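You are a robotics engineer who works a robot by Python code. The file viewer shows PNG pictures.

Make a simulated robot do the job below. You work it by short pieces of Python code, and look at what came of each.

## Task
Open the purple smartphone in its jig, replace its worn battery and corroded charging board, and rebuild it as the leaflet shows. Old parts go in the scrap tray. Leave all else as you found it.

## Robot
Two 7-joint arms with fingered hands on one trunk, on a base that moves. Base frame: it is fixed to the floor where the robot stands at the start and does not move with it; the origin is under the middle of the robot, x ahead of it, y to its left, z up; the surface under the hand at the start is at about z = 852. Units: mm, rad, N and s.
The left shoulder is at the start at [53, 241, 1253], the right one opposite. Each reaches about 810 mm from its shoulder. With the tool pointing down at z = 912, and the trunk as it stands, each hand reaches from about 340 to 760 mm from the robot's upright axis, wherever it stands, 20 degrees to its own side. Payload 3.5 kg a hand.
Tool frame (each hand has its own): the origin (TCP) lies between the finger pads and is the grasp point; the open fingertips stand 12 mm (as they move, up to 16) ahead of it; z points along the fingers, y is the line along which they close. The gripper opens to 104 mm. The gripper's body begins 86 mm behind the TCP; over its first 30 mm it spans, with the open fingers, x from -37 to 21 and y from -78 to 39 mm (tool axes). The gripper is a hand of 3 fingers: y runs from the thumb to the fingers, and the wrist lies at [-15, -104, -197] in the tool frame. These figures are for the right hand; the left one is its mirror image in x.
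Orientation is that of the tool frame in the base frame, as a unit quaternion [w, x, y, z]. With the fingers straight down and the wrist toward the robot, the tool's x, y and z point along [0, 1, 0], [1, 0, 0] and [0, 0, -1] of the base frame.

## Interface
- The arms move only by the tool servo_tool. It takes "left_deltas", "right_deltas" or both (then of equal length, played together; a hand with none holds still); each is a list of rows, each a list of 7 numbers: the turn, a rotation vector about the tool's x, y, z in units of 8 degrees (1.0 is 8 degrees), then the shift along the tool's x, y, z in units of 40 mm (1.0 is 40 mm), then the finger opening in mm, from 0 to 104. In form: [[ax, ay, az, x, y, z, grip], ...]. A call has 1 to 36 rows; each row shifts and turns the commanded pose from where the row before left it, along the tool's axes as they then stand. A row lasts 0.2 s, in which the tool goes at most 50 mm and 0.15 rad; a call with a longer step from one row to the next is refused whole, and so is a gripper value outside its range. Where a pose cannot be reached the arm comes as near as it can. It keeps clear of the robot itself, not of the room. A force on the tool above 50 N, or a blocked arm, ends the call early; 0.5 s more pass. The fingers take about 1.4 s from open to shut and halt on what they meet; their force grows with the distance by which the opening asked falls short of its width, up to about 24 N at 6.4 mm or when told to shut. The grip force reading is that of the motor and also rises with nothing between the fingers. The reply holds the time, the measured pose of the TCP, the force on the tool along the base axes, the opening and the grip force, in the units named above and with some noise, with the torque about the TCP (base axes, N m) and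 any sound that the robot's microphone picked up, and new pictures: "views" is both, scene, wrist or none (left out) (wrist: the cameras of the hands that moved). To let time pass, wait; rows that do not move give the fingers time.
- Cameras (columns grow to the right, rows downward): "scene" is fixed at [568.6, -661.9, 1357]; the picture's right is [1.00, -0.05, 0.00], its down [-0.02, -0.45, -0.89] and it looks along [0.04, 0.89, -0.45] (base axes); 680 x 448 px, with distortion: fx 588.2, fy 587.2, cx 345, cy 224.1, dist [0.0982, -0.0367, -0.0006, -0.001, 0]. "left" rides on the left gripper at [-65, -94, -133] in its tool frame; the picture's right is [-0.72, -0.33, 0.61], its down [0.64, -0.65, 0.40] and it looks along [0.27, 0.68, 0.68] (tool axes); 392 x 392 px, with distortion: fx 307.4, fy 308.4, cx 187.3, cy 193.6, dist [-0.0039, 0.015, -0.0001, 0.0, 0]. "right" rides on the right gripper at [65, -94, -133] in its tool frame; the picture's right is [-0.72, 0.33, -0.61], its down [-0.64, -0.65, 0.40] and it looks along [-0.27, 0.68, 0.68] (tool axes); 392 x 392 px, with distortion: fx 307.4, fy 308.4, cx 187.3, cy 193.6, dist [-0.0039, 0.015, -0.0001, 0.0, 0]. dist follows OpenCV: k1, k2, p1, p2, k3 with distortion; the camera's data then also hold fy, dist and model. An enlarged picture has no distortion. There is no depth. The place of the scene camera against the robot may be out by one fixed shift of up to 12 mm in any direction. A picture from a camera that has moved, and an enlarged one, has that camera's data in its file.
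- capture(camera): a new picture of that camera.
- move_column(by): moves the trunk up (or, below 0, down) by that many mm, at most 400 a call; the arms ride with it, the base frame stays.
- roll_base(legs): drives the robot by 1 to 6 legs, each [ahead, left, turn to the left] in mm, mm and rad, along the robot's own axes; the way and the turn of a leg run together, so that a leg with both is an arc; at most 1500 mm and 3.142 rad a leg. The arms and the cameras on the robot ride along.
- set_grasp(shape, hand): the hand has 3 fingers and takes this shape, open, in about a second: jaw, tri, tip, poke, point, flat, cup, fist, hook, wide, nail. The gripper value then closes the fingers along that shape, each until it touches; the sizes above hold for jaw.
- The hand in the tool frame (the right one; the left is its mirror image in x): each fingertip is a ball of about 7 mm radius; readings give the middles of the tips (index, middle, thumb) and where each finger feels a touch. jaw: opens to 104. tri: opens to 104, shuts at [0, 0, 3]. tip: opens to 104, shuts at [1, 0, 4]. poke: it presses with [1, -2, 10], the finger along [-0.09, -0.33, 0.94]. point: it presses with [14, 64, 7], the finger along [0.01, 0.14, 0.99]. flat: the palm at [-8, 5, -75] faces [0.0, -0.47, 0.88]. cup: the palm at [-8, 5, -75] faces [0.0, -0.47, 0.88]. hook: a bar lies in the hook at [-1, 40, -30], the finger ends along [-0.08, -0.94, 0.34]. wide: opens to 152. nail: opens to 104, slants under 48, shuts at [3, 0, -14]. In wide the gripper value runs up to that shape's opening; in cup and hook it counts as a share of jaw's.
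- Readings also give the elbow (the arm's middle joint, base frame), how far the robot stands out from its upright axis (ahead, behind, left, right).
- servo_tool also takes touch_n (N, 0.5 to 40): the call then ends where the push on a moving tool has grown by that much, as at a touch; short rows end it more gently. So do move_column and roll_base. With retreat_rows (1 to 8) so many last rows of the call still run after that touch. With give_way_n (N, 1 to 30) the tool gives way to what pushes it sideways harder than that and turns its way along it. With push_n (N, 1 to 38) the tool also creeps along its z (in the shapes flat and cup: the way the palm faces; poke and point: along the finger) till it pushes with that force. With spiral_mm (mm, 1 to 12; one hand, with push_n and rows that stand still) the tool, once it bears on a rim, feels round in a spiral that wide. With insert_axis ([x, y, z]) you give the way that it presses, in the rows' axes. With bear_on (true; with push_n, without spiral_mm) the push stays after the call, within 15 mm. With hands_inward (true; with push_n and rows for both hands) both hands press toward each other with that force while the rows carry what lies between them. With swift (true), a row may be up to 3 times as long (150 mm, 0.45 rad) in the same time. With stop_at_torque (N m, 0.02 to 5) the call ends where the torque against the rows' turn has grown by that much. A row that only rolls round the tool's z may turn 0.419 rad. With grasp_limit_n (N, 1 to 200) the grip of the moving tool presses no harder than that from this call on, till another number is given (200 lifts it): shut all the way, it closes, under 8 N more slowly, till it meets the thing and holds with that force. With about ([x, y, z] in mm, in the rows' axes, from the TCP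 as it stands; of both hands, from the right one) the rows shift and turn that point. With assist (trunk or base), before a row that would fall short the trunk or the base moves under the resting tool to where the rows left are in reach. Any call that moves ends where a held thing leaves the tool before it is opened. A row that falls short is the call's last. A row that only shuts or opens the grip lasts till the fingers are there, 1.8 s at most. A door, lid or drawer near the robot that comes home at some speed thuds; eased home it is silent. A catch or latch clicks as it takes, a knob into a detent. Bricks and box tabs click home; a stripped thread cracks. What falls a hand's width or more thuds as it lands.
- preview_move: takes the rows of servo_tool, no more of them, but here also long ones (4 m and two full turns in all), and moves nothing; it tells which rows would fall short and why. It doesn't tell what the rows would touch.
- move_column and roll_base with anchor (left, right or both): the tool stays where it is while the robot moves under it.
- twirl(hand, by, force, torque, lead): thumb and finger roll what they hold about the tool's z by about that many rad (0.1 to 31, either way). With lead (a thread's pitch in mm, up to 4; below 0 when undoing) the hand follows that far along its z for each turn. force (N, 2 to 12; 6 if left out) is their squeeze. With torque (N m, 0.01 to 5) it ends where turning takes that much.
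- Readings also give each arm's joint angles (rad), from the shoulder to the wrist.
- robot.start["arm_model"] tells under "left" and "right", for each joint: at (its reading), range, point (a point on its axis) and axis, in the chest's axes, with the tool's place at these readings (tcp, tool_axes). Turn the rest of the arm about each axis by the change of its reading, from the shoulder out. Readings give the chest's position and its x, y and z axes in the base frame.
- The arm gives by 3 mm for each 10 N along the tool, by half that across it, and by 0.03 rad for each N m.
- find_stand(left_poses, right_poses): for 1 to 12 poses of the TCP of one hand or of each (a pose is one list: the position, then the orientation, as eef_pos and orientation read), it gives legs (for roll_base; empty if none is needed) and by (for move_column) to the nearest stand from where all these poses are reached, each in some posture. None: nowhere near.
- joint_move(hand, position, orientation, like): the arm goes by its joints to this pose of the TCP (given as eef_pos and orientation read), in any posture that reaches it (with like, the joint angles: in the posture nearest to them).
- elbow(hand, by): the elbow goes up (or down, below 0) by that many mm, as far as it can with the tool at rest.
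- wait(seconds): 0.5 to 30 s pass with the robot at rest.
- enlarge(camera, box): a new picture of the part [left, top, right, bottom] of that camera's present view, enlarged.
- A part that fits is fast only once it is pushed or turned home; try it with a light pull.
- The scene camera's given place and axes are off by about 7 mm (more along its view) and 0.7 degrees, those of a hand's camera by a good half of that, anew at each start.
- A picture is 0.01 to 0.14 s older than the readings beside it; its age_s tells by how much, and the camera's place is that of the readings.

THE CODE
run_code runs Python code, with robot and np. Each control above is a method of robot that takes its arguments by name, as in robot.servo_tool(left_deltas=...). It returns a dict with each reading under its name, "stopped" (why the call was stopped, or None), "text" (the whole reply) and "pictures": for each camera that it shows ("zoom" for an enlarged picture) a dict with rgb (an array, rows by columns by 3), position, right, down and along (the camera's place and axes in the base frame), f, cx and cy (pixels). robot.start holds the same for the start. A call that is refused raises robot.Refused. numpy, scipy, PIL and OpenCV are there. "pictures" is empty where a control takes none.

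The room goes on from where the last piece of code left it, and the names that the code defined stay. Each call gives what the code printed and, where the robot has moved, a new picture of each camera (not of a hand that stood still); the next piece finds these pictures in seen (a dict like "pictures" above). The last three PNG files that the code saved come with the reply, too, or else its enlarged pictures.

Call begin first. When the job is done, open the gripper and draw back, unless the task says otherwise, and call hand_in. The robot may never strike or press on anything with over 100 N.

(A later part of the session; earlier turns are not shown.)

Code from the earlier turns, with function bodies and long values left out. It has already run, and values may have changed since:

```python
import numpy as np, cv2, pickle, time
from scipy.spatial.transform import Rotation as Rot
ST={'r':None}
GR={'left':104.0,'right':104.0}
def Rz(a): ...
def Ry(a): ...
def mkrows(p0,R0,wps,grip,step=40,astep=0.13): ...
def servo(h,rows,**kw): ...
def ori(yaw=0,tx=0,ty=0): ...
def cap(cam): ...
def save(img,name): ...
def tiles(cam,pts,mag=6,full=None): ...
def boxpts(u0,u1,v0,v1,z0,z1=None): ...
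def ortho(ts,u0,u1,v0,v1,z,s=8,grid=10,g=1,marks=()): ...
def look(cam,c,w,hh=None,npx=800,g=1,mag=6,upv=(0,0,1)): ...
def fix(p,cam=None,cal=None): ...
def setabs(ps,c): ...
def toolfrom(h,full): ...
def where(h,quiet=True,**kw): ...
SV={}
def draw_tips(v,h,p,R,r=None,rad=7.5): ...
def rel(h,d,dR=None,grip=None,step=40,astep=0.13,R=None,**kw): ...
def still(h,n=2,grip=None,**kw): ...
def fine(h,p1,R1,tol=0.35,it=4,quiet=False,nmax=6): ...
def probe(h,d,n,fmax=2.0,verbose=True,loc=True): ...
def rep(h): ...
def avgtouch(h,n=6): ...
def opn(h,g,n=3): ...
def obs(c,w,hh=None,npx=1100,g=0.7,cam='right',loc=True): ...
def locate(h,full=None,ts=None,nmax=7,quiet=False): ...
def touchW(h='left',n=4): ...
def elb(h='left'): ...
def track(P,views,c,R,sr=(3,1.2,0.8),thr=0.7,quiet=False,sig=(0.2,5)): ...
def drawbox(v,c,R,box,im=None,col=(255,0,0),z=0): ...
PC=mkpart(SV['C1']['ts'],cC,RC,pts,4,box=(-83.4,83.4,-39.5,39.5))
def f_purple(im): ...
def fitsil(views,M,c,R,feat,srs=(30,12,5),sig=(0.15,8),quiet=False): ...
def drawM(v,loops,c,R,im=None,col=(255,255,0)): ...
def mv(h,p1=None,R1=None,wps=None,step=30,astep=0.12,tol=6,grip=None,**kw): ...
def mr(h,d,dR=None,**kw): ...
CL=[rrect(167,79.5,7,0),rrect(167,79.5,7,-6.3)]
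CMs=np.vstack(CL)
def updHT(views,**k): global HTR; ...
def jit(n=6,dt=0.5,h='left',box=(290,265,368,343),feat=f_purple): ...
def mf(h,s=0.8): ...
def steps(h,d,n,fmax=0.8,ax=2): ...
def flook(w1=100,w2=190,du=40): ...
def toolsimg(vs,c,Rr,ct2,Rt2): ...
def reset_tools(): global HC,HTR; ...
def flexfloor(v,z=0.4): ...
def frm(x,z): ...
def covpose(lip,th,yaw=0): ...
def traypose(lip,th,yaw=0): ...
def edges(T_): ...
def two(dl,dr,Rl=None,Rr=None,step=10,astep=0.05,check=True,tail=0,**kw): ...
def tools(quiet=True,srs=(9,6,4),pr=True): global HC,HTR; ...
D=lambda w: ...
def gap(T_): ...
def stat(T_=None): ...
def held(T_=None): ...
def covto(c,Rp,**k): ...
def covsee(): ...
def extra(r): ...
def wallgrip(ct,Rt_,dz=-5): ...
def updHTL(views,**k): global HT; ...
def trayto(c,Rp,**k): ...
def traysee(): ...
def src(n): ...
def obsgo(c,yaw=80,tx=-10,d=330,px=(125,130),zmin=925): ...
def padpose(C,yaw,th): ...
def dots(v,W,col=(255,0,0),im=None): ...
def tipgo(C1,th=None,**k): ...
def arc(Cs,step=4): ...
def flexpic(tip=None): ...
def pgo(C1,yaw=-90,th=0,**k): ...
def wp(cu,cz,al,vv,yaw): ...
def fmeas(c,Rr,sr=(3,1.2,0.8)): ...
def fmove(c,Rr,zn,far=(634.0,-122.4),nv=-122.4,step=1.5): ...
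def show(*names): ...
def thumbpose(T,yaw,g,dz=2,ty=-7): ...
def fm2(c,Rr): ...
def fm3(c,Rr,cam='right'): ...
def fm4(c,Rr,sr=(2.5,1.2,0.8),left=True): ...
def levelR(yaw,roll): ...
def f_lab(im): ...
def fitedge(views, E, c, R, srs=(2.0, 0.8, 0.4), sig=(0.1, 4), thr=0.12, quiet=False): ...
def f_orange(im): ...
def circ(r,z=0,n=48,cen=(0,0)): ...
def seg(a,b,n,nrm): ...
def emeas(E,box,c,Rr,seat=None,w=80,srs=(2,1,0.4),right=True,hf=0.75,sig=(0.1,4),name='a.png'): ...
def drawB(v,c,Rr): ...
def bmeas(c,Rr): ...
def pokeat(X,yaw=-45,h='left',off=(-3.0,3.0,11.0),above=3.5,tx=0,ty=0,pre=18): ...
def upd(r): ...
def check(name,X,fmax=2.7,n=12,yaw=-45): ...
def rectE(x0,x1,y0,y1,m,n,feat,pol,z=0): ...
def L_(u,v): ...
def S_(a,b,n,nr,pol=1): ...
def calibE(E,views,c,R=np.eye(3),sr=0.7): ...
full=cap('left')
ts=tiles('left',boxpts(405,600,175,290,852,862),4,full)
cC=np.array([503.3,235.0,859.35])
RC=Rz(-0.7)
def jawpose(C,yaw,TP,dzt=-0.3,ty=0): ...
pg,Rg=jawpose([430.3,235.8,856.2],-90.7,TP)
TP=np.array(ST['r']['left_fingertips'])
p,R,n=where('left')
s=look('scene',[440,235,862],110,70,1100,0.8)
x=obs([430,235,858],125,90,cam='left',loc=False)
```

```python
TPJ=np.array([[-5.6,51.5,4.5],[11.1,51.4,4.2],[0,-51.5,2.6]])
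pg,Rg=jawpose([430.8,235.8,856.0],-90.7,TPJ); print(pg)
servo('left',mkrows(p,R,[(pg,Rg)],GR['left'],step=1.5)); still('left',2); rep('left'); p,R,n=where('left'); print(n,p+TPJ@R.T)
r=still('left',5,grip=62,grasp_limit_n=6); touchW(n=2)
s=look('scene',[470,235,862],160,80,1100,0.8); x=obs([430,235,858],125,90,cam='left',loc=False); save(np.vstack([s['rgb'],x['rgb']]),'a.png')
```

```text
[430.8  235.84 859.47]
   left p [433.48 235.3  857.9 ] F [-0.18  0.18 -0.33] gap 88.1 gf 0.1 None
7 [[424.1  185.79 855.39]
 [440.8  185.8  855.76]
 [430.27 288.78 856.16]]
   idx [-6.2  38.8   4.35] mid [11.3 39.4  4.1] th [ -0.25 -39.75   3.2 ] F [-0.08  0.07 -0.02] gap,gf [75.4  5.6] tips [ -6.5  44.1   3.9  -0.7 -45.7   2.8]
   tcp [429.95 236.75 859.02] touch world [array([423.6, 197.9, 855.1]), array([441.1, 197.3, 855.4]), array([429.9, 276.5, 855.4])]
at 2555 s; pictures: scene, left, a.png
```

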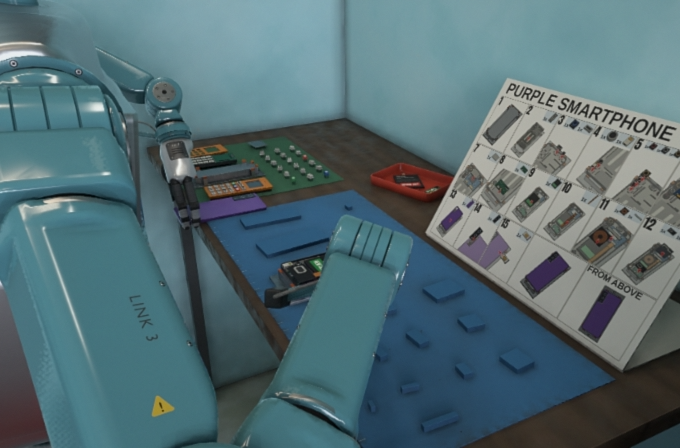

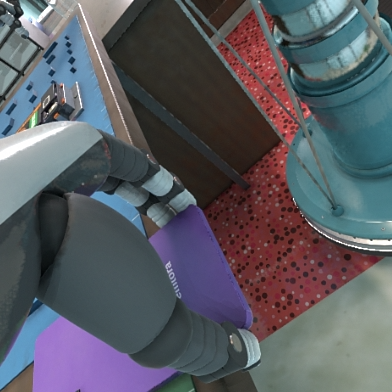

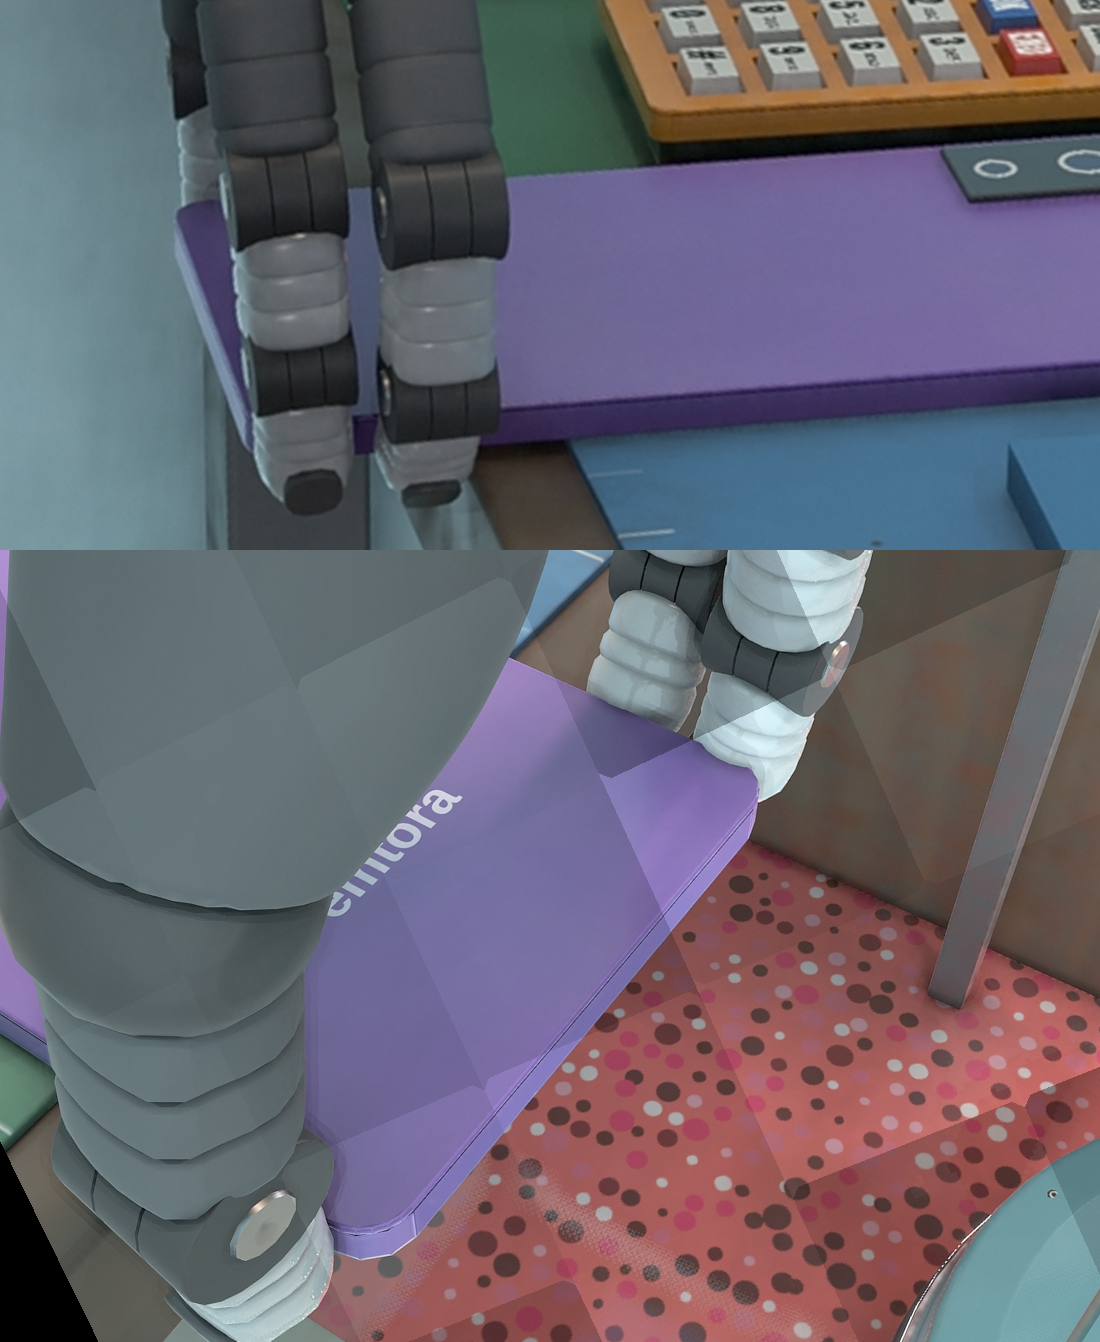

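```python
still('left',3,grasp_limit_n=10); avgtouch('left',1)
p0,R0,n=where('left')
r=rel('left',[0,0,6],step=1.5); avgtouch('left',2)
def covlook(c,Rr,name='a.png',srs=(12,7,5)):
    s=look('scene',c,240,110,1100,0.8); a=cap('left'); locate('left',a,quiet=True)
    c,Rr,n=fitsil([a,s],CMs,c,Rr,f_purple,srs=srs,sig=(0.1,4),quiet=True); print('cover',c,np.degrees(Rot.from_matrix(Rr).as_rotvec()),'far',c+Rr@[83.5,0,0],'near',c+Rr@[-83.5,0,0])
    save(np.vstack([s['rgb'],drawM(s,CL,c,Rr)]),name); return c,Rr
c,Rr=covlook(cC+[0,1.5,5],RC)
```

```text
idx [-6.3 39.2  4.1] mid [11.1 38.5  3.9] th [ -1.5 -39.7   3.2] F [ 0.03 -0.11 -0.14] gap,gf [76.6 10.3] tips [ -6.2  43.5   4.1  -0.7 -45.7   2.8]
   idx [-5.7  39.25  3.75] mid [11.35 39.4   4.2 ] th [ -1.1 -40.4   2.3] F [-0.01 -0.09 -0.2 ] gap,gf [76.6  10.15] tips [ -6.2  43.5   4.1  -0.3 -45.5   2.5]
cover [502.92 237.04 862.81] [ 0.24  2.01 -0.8 ] far [586.36 235.88 859.88] near [419.48 238.2  865.75]
at 2559 s; pictures: scene, left, a.png
```

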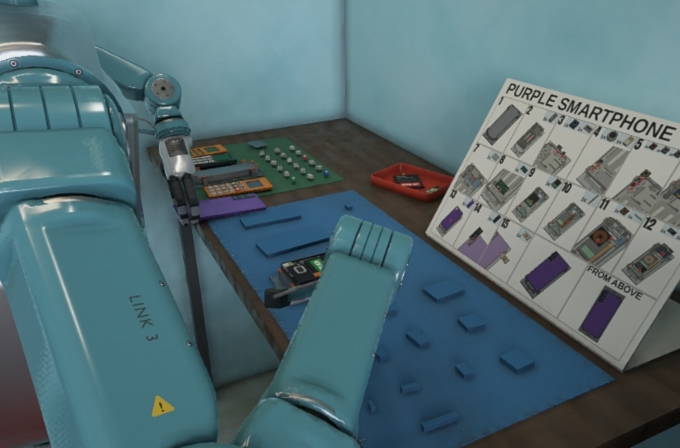

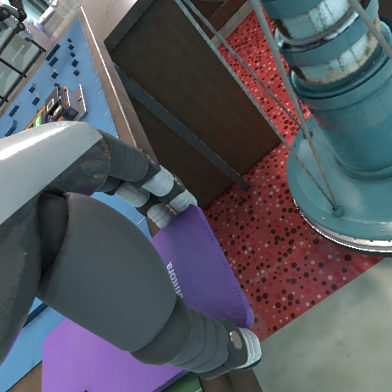

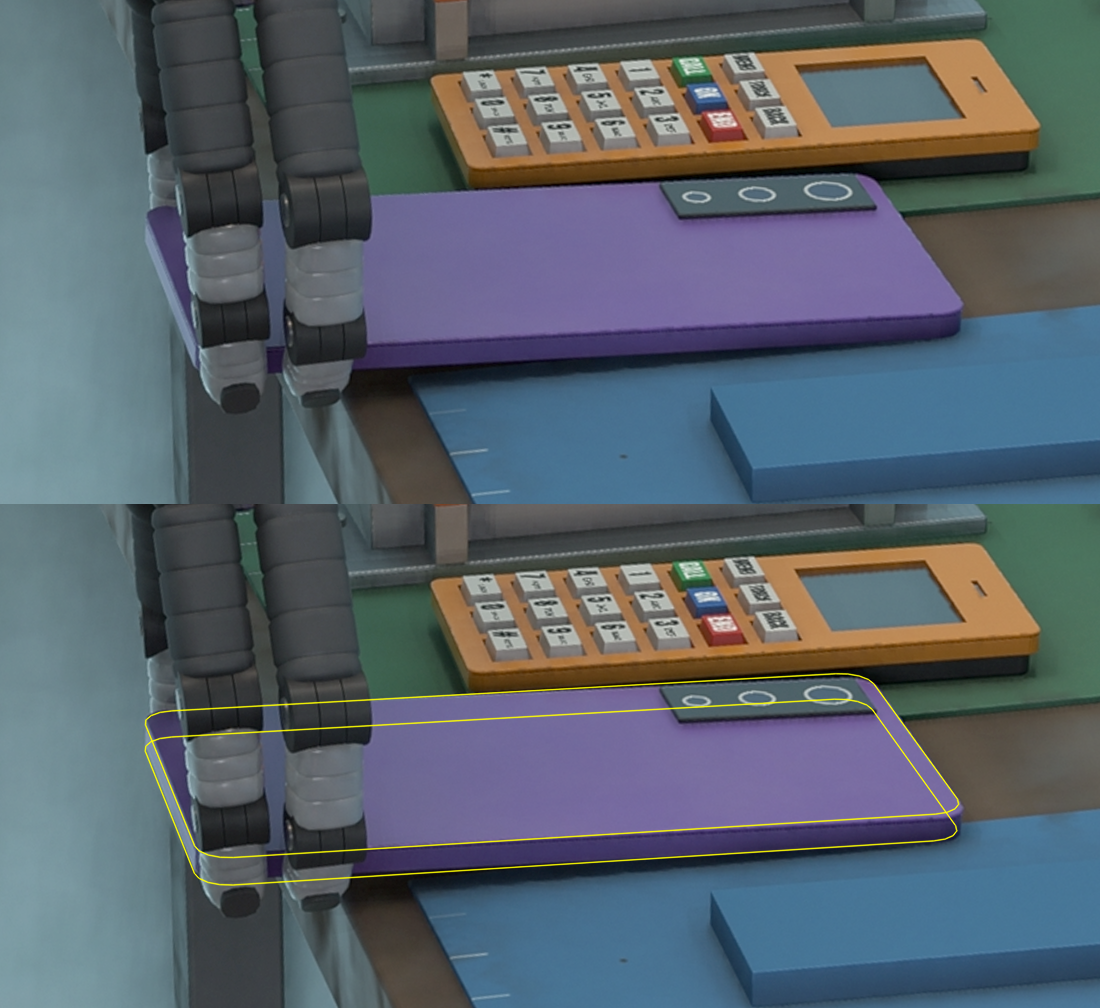

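```python
r=rel('left',[0,0,0],Ry(-4),astep=0.015); avgtouch('left',2)
c,Rr=covlook(c+[0,0,3],Ry(-2)@Rr); upd(robot.wait(seconds=2)); c,Rr=covlook(c,Rr)
```

```text
idx [-6.55 39.05  4.1 ] mid [10.95 38.85  3.9 ] th [ -1.2  -40.     2.95] F [-0.03  0.04 -0.42] gap,gf [76.5  10.35] tips [ -6.2  43.5   4.1  -0.3 -45.5   2.5]
   locate doubtful 2 [-7.45  0.18 -0.2 ] 0.012124500534841131
cover [504.98 237.01 864.47] [ 0.17  0.93 -0.39] far [588.46 236.45 863.11] near [421.49 237.57 865.83]
   locate doubtful 2 [-7.39  0.24 -0.28] 0.012509713728936257
cover [504.93 237.17 865.52] [-0.12  0.21 -0.49] far [588.43 236.45 865.21] near [421.44 237.89 865.83]
at 2563 s; pictures: scene, left, a.png
```

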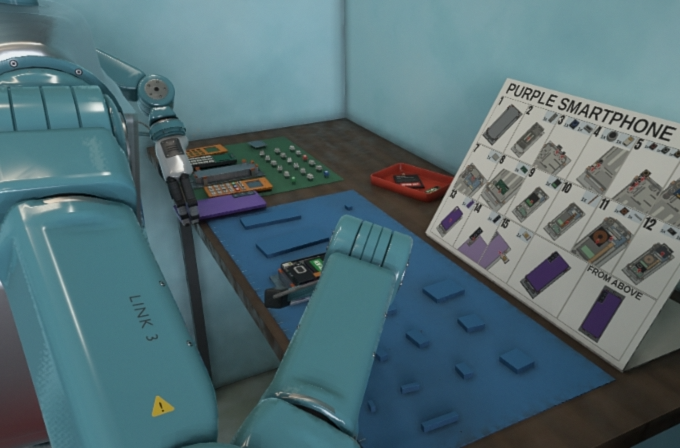

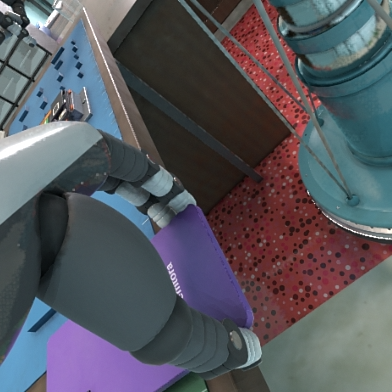

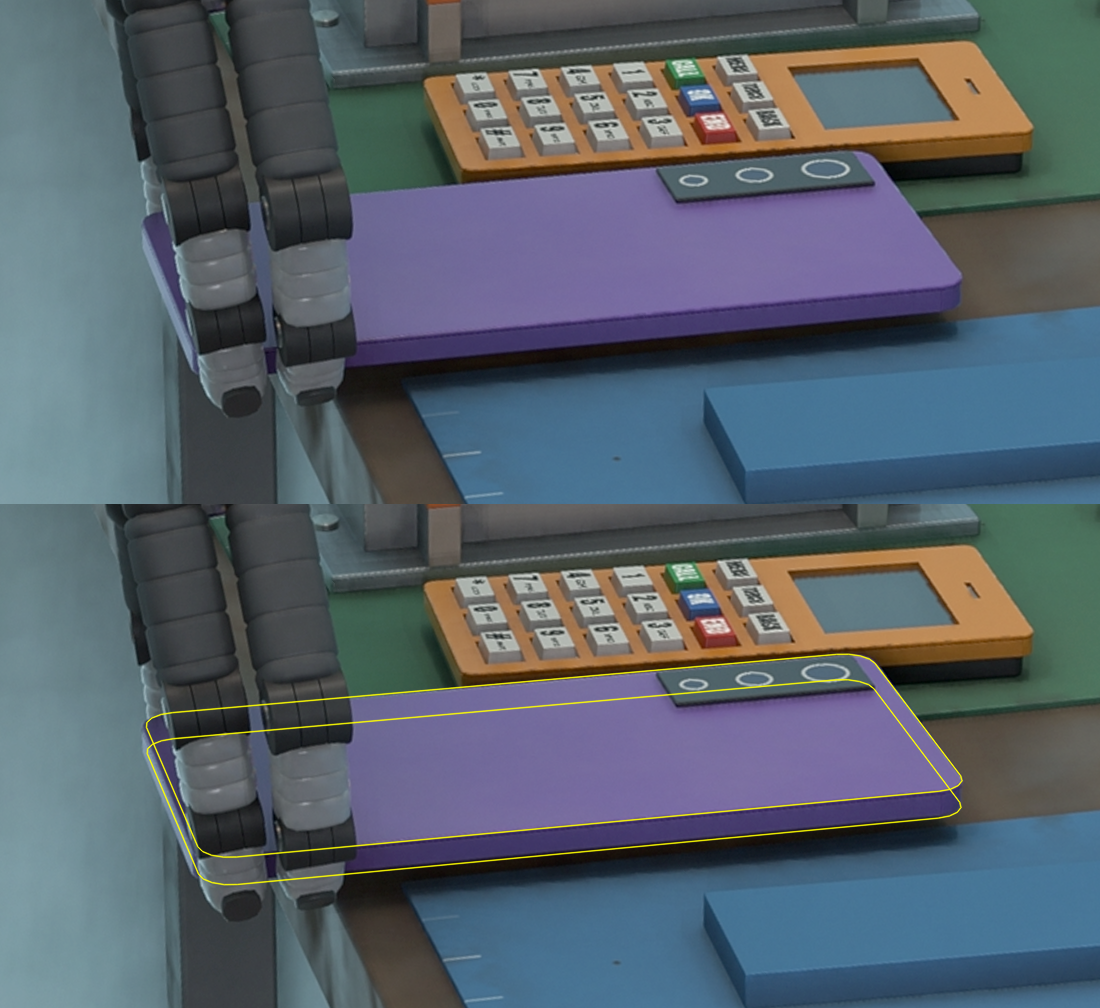

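```python
r=rel('left',[0,0,14],Ry(-1),step=2.5); rep('left'); st=r['stopped']
if not st: r=rel('left',[60,-30,0],step=5); rep('left'); st=r['stopped']; elb()
if not st:
    c,Rr=covlook(np.array([564,207,880.5]),Ry(-0.8)@Rr,name='b.png')
    if (c+Rr@[83.5,0,0])[2]>872:
        r=rel('left',[576-c[0],34.5-c[1],0],step=6); rep('left'); elb(); c,Rr=covlook(np.array([576,34.5,c[2]]),Rr)
```

```text
left p [433.5  237.05 878.2 ] F [-0.04 -0.09 -1.1 ] gap 76.1 gf 10.3 [[-4.6, 38.9, 2.5], [10.7, 39.7, 3.9], [-0.6, -39.5, 2.9]]
   left p [493.5  206.16 879.6 ] F [ 0.24  0.77 -0.5 ] gap 74.9 gf 10.3 [[-4.7, 39.5, 2.8], [10.8, 38.8, 4.3], [-0.1, -39.9, 3.2]]
   elbow [ 262.06  433.29 1182.  ] [1.384, 1.587, -1.686, 2.121, 2.018, -0.864, -1.398]
cover [563.9  207.06 880.94] [-0.55 -0.31 -0.77] far [647.39 205.95 881.4 ] near [480.41 208.18 880.48]
   left p [505.83  34.51 880.  ] F [-0.13 -0.05  0.4 ] gap 73.7 gf 10.1 [[-6.4, 39.1, 3.0], [11.4, 38.8, 4.3], [0.2, -39.8, 1.3]]
   elbow [ 388.9   384.67 1150.3 ] [1.443, 1.114, -1.758, 2.297, 1.415, -0.7, -0.494]
cover [577.19  35.21 880.45] [-0.37  0.42 -1.14] far [660.67  33.54 879.85] near [493.71  36.87 881.05]
at 2575 s; pictures: scene, left, b.png, a.png
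```

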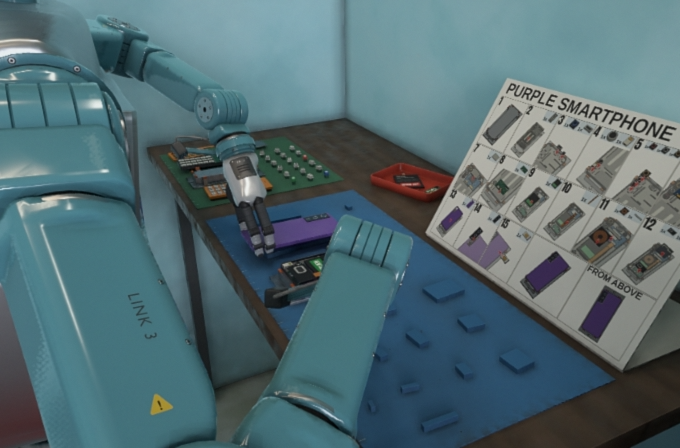

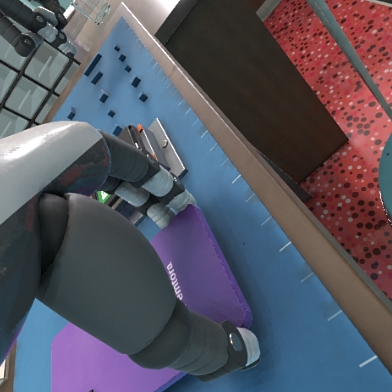

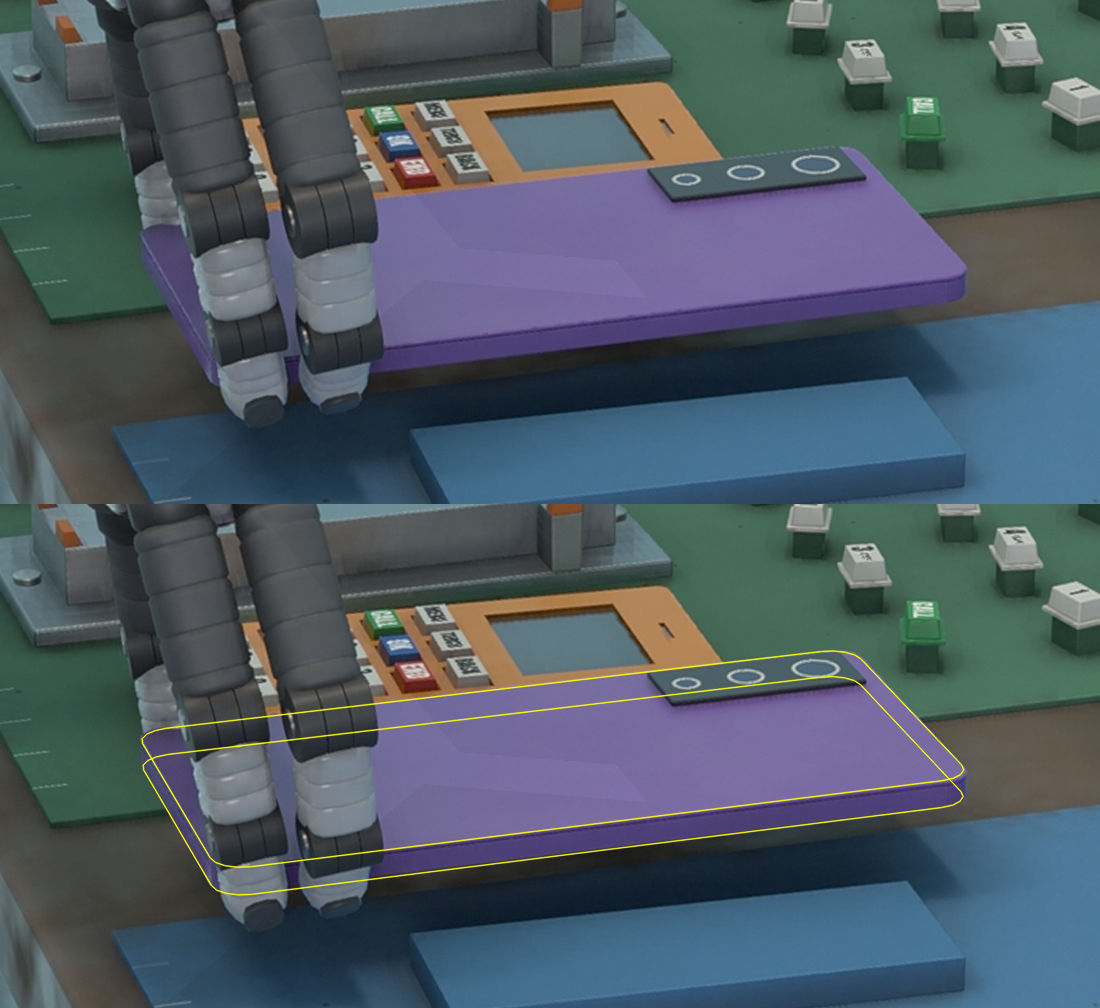

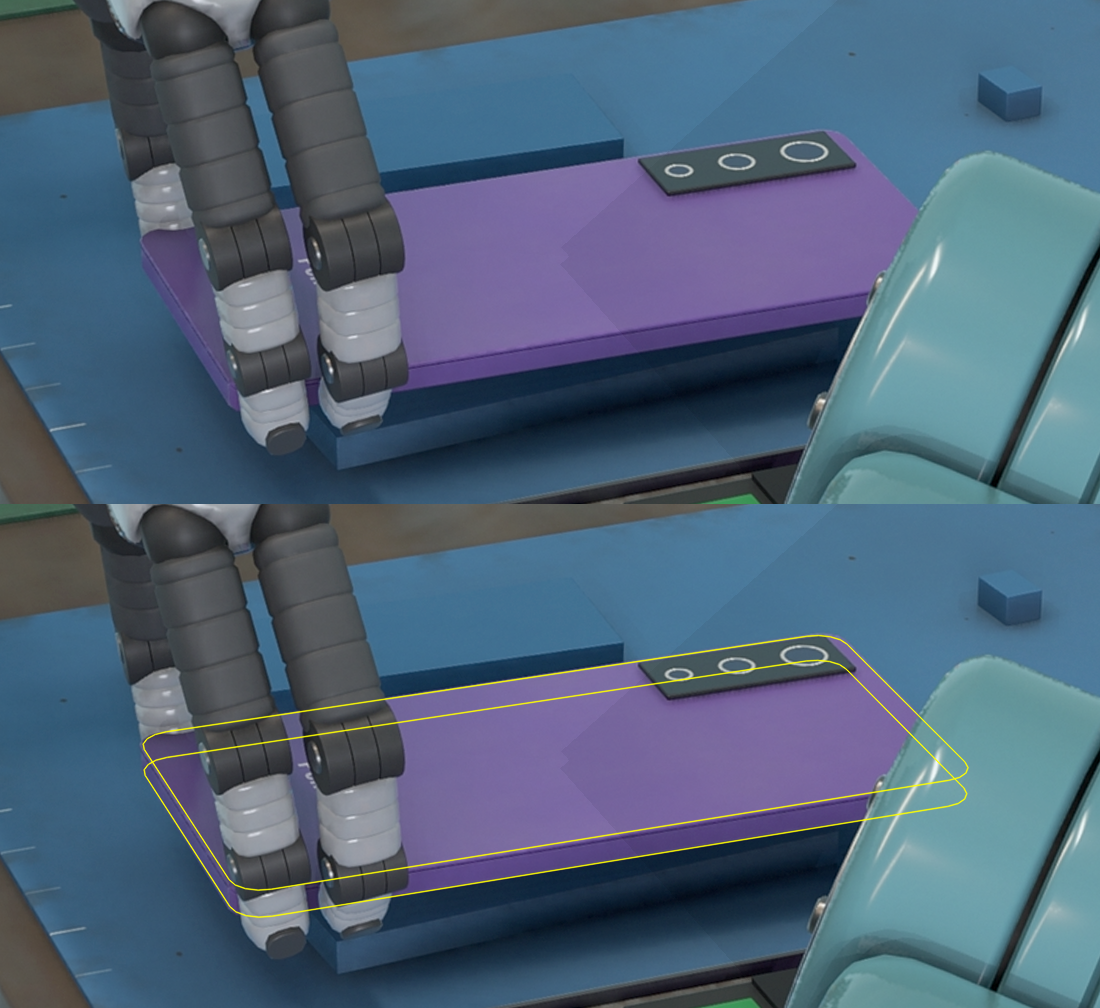

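```python
r=rel('left',[-0.5,0,-12.5],Rz(1.0),step=2.5); rep('left')
p,f=probe('left',[0,0,-1.1],7,0.8); avgtouch('left',1)
if f[2]>0.8:
    still('left',3,grasp_limit_n=3); still('left',3,grip=88); rep('left'); rel('left',[0,0,12],step=2); rep('left'); mr('left',[0,0,25],step=10)
    c,Rr=covlook(np.array([576.5,35,863.5]),np.eye(3))
```

```text
left p [505.2   34.58 867.2 ] F [ 0.28 -0.35  0.4 ] gap 73.4 gf 9.7 [[-6.1, 39.0, 2.2], [10.7, 40.1, 3.4], [-0.6, -40.5, 2.2]]
   0 [502.77  33.86 865.87] F [-0.46  0.02 -0.07] gap 73.4 [[-6.1, 39.4, 3.0], [11.4, 39.9, 3.5], [-1.3, -40.0, 1.7]]
   1 [504.15  35.04 865.3 ] F [-0.37 -0.03 -0.33] gap 73.4 [[-5.7, 39.7, 2.9], [11.1, 40.4, 3.9], [-1.0, -40.8, 2.4]]
   2 [504.22  34.98 863.99] F [-0.2   0.16  0.14] gap 73.4 [[-6.1, 39.3, 3.1], [11.1, 40.1, 3.8], [-1.4, -40.4, 2.3]]
   3 [503.32  34.76 863.14] F [0.23 0.18 1.88] gap 73.3 [[-6.1, 39.0, 2.9], [11.0, 40.0, 4.2], [-0.9, -41.2, 4.3]]
   idx [-5.7 39.3  2.8] mid [11.3 40.1  4.8] th [ -1.4 -43.    3.9] F [ 0.36 -0.23  1.45] gap,gf [73.3 10.7] tips [ -5.9  45.1   4.2  -1.2 -45.5   2.8]
   left p [505.69  35.67 863.9 ] F [-0.41 -0.24  0.27] gap 86.6 gf 0.1 None
   left p [506.15  34.26 875.5 ] F [-0.57 -0.29 -1.1 ] gap 86.6 gf 0.1 None
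cover [576.97  36.2  862.12] [-0.52  0.07 -0.21] far [660.47  35.9  862.02] near [493.47  36.51 862.23]
at 2588 s; pictures: scene, left, a.png
```

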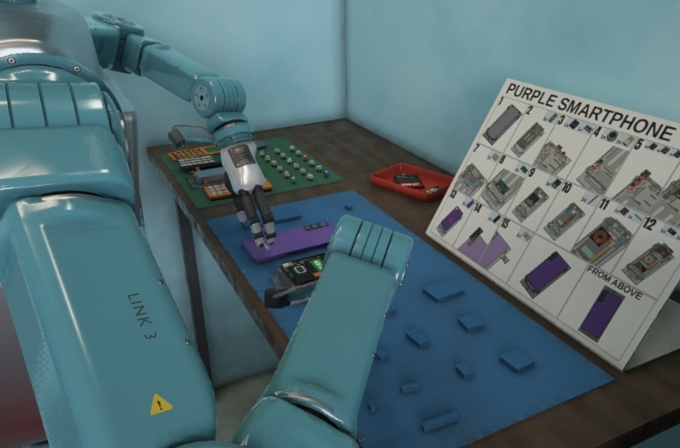

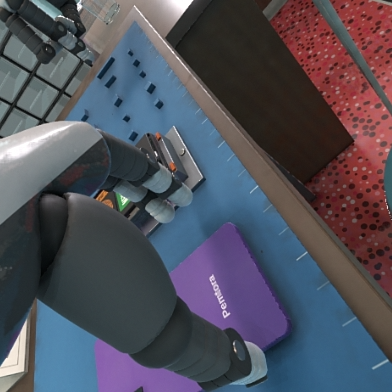

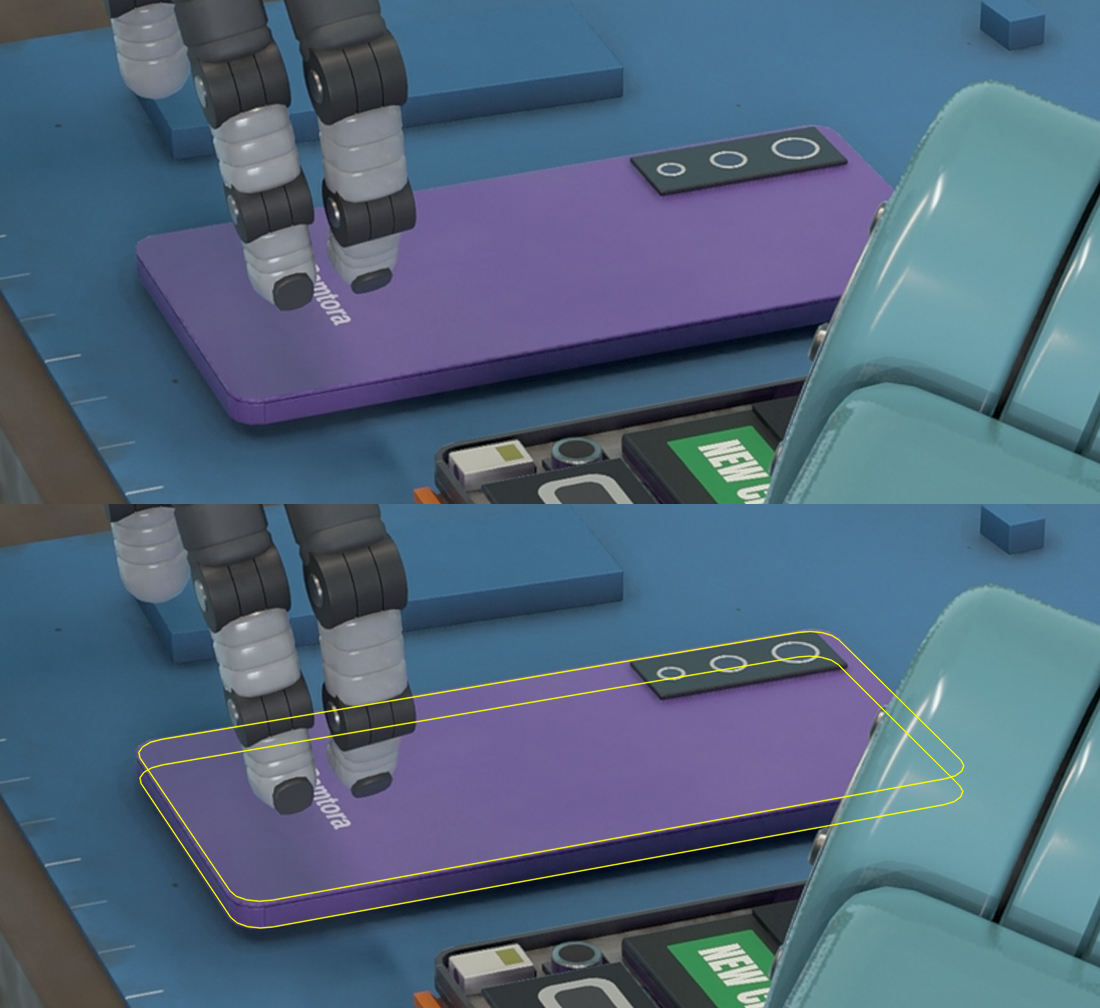

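```python
ks=[k for k in ('L1','R1','L2') if 'ts' in SV[k]]
SC,RSC,n=track(PC,[SV['L1']['ts'],SV['R1']['ts']],np.array([594.8,-100.6,884.4]),np.eye(3),sr=(3,1.2,0.8),sig=(0.01,2))
opn('left',90)
pg,Rg=jawpose([578,36,860.6],-90.2,TPJ); mv('left',pg+[0,0,30],Rg,step=15); upd(robot.wait(seconds=0.5))
x=obs([550,36,863],150,110,cam='left'); v=obs([576,36,863],190,60,npx=1400)
cC,RC,n=track(PC,[x['ts'],v['ts']],np.array([577,36,863]),Rz(-0.2),sr=(3,1.2,0.8),thr=0.55,sig=(0.01,2))
save(drawbox(x,cC,RC,PC['box']),'a.png'); save(drawbox(v,cC,RC,PC['box']),'b.png')
```

```text
track n [13, 3] c [ 595.19 -100.26  884.22] rot [ 0.14 -0.3   0.14] res 0.064 sd [0.4  0.19 0.1 ] [0.05 0.1  0.28]
track n [12, 14] c [576.34  36.05 862.4 ] rot [ 0.05 -0.14 -0.5 ] res 0.044 sd [0.1  0.02 0.02] [0.01 0.02 0.02]
at 2591 s; pictures: scene, left, a.png, b.png
```

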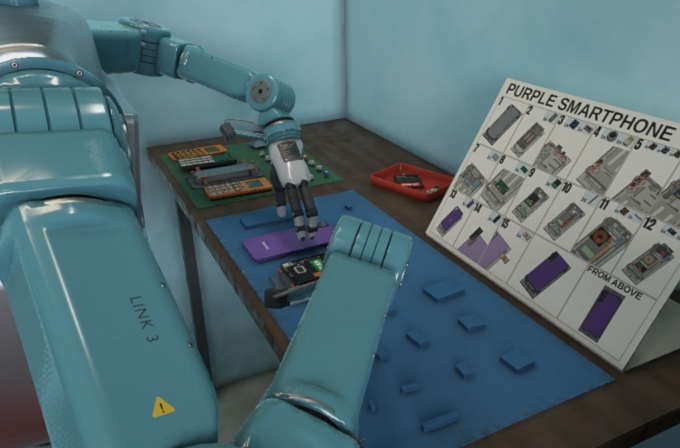

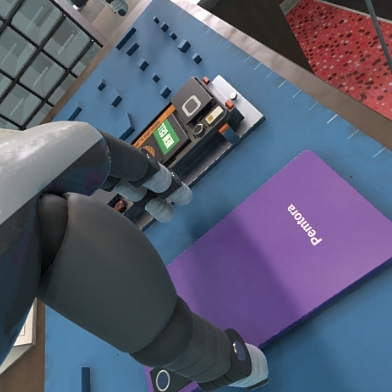

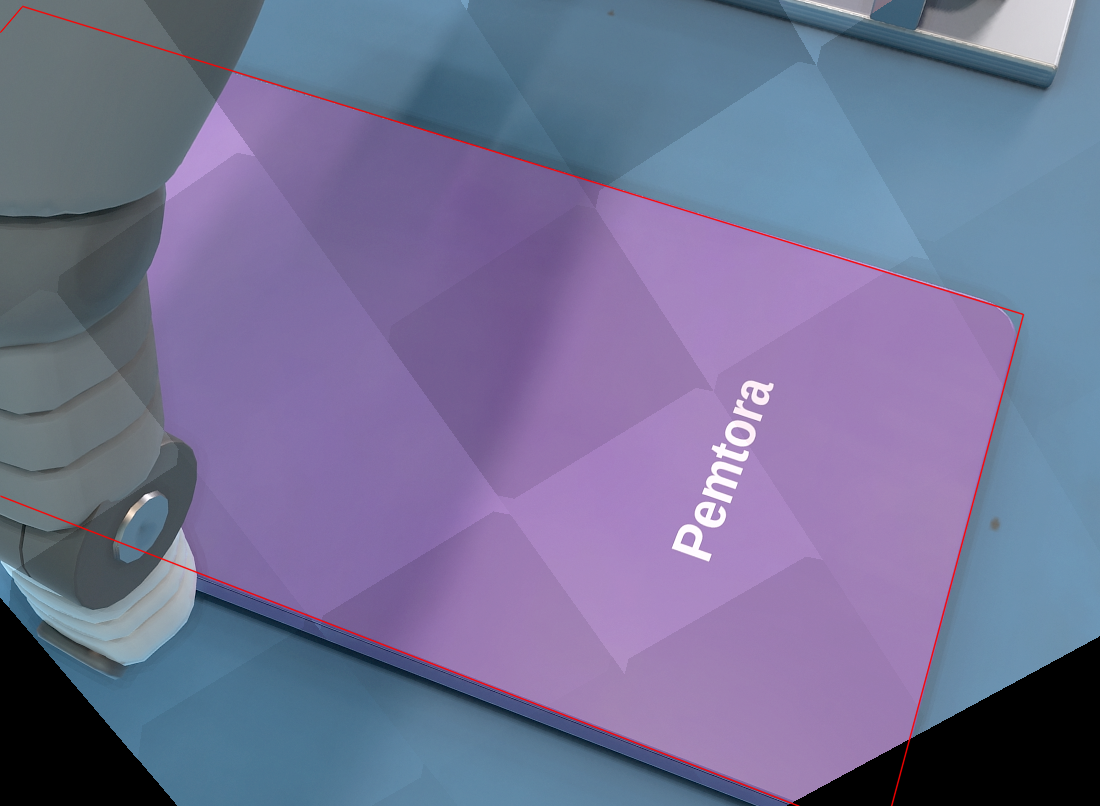

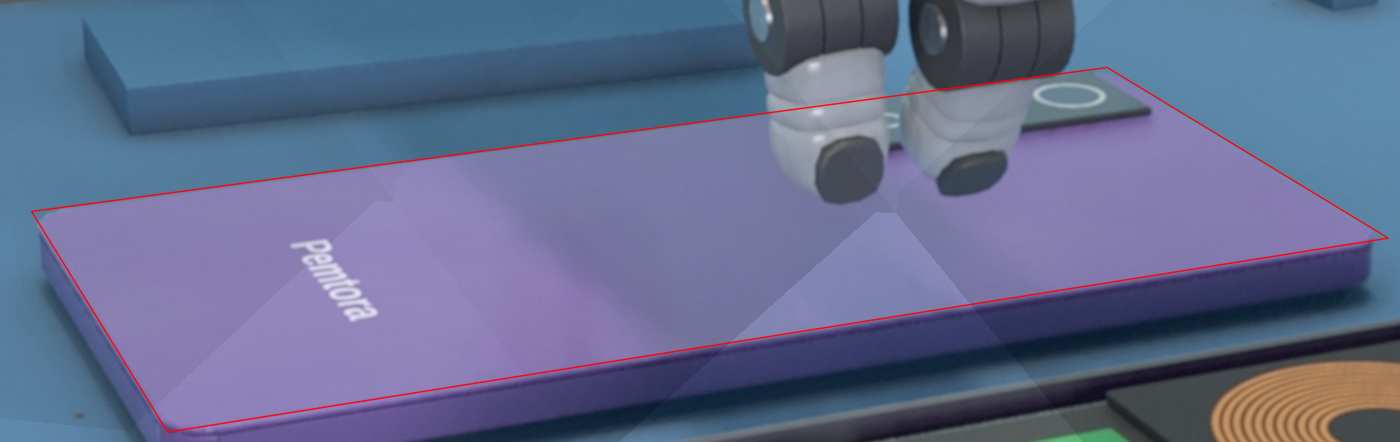

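```python
SC=np.array([595.05,-100.35,884.25])
pg,Rg=jawpose([cC[0]+0.5,cC[1],860.2],-90.5,TPJ,dzt=-0.6)
opn('left',88); mv('left',pg+[0,0,14],Rg,step=10); p,R=fine('left',pg+[0,0,5.5],Rg,it=3,tol=0.6); print(p+TPJ@R.T)
p,f=probe('left',[0,0,-1.1],8,0.7); p,R,n=where('left'); print(p+TPJ@R.T)
r=still('left',5,grip=62,grasp_limit_n=6); touchW(n=2)
v=obs([576,36,863],190,60,npx=1400); save(v['rgb'],'a.png')
```

```text
fine left n 6 e [ 1.14 -0.89 -8.74] er [ 0.04  0.26 -0.1 ]
 fine left n 6 e [0.81 0.52 0.38] er [-0.2  -0.19 -0.11]
 fine left n 6 e [ 0.19 -0.75 -0.45] er [-0.18 -0.16 -0.1 ]
 fine left n 6 e [-0.62 -0.06  0.44] er [0.52 0.02 0.39]
[[571.06 -15.37 865.87]
 [587.76 -15.52 866.18]
 [578.26  87.54 864.5 ]]
   0 [576.99  35.23 867.77] F [0.47 0.09 0.01] gap 86.3 None
   1 [577.06  35.27 866.8 ] F [ 0.28 -0.37  0.03] gap 86.3 None
   2 [576.6   35.48 866.28] F [ 0.47 -0.27  0.32] gap 86.3 None
   3 [576.98  35.21 864.75] F [ 0.55 -0.14  0.19] gap 86.3 None
   4 [576.42  35.45 864.18] F [ 0.35 -0.26  0.36] gap 86.3 None
   5 [577.04  35.   863.63] F [ 0.18 -0.62  2.07] gap 90.1 [None, None, [-0.9, -53.4, 9.6]]
[[570.62 -16.54 860.58]
 [587.32 -16.72 860.89]
 [577.96  86.36 859.5 ]]
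   idx [-5.9  37.05  4.1 ] mid [10.6  37.    4.55] th [ -2.2  -46.7    6.05] F [-0.32  1.    3.29] gap,gf [73.8  5.7] tips [ -6.6  41.1   3.8   0.1 -48.7   3.5]
   tcp [577.22  36.06 863.79] touch world [array([570.7,  -1. , 860.6]), array([587.2,  -1.2, 860.2]), array([575.8,  82.6, 856.6])]
at 2604 s; pictures: scene, left, a.png
```

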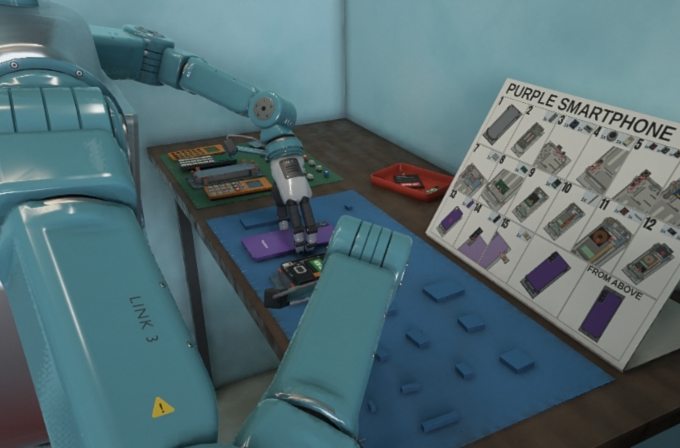

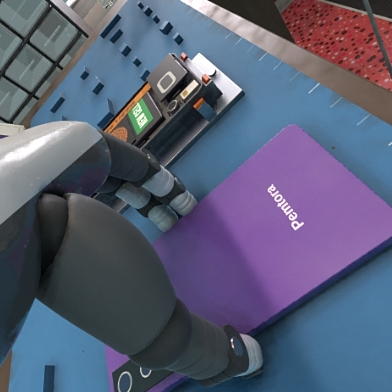

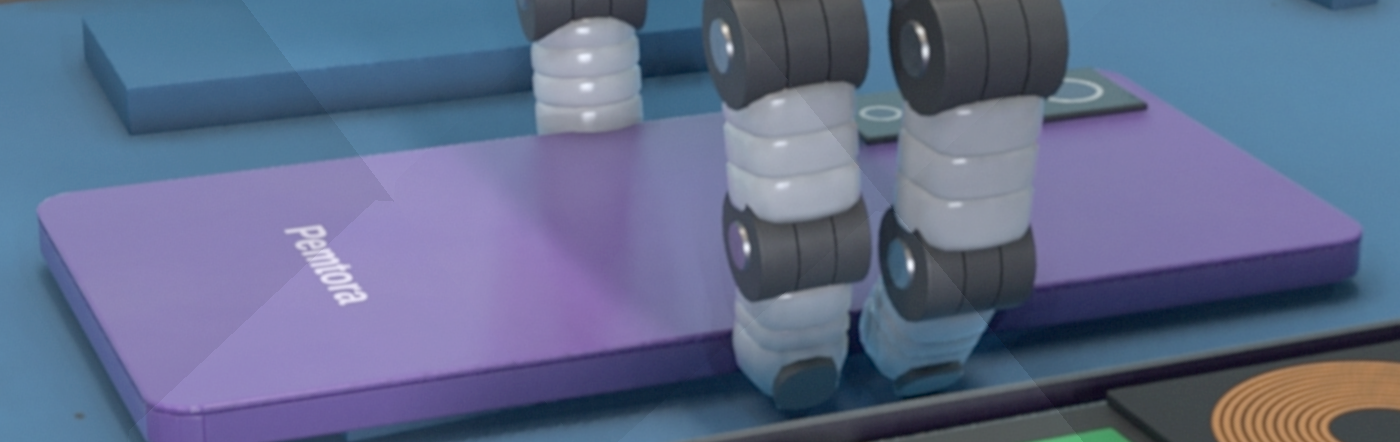

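```python
rel('left',[0,0,1.2]); still('left',3,grasp_limit_n=8); p,R=touchW(n=2)
m=ST['r'].get('left_touch')
if m and all(t is not None for t in m) and m[2][1]>-43:
    rel('left',[0,0,5],step=1.3); touchW(n=2)
def cmeas(c,Rr,seat=None,sr=(3,1.2,0.8)):
    x=obs(c+[-30,0,0],140,110,cam='left'); v=obs(c,190,70,npx=1400)
    c,Rr,n=track(PC,[x['ts'],v['ts']],c,Rr,sr=sr,thr=0.55,sig=(0.03,3)); ims=[]
    for w in (v,x):
        im=drawbox(w,c,Rr,PC['box'])
        if seat is not None: im=drawbox(w,seat,np.eye(3),PC['box'],im,(255,255,0))
        ims.append(np.pad(im,((0,0),(0,1400-im.shape[1]),(0,0))))
    save(np.vstack(ims),'a.png'); p,R=toolfrom('left',fix(x['ts'][0])); return c,Rr,p,R
p,R,n=where('left'); c,Rr,p,R=cmeas(np.array([576.3,37.5,p[2]-2.2]),Rz(-1.5),sr=(5,1.5,0.8))
```

```text
idx [-5.75 36.95  3.9 ] mid [10.75 36.9   3.45] th [ -1.05 -43.85   3.9 ] F [0.2  0.33 1.08] gap,gf [74.6  7.8] tips [ -6.   40.7   4.1   0.4 -47.9   2.4]
   tcp [577.22  36.03 864.16] touch world [array([570.8,  -0.9, 861.4]), array([587.3,  -1.1, 861.8]), array([576.9,  79.8, 859. ])]
track n [9, 11] c [576.57  39.47 862.77] rot [-0.1   0.03 -1.54] res 0.092 sd [0.1  0.03 0.05] [0.02 0.04 0.03]
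at 2606 s; pictures: scene, a.png
```

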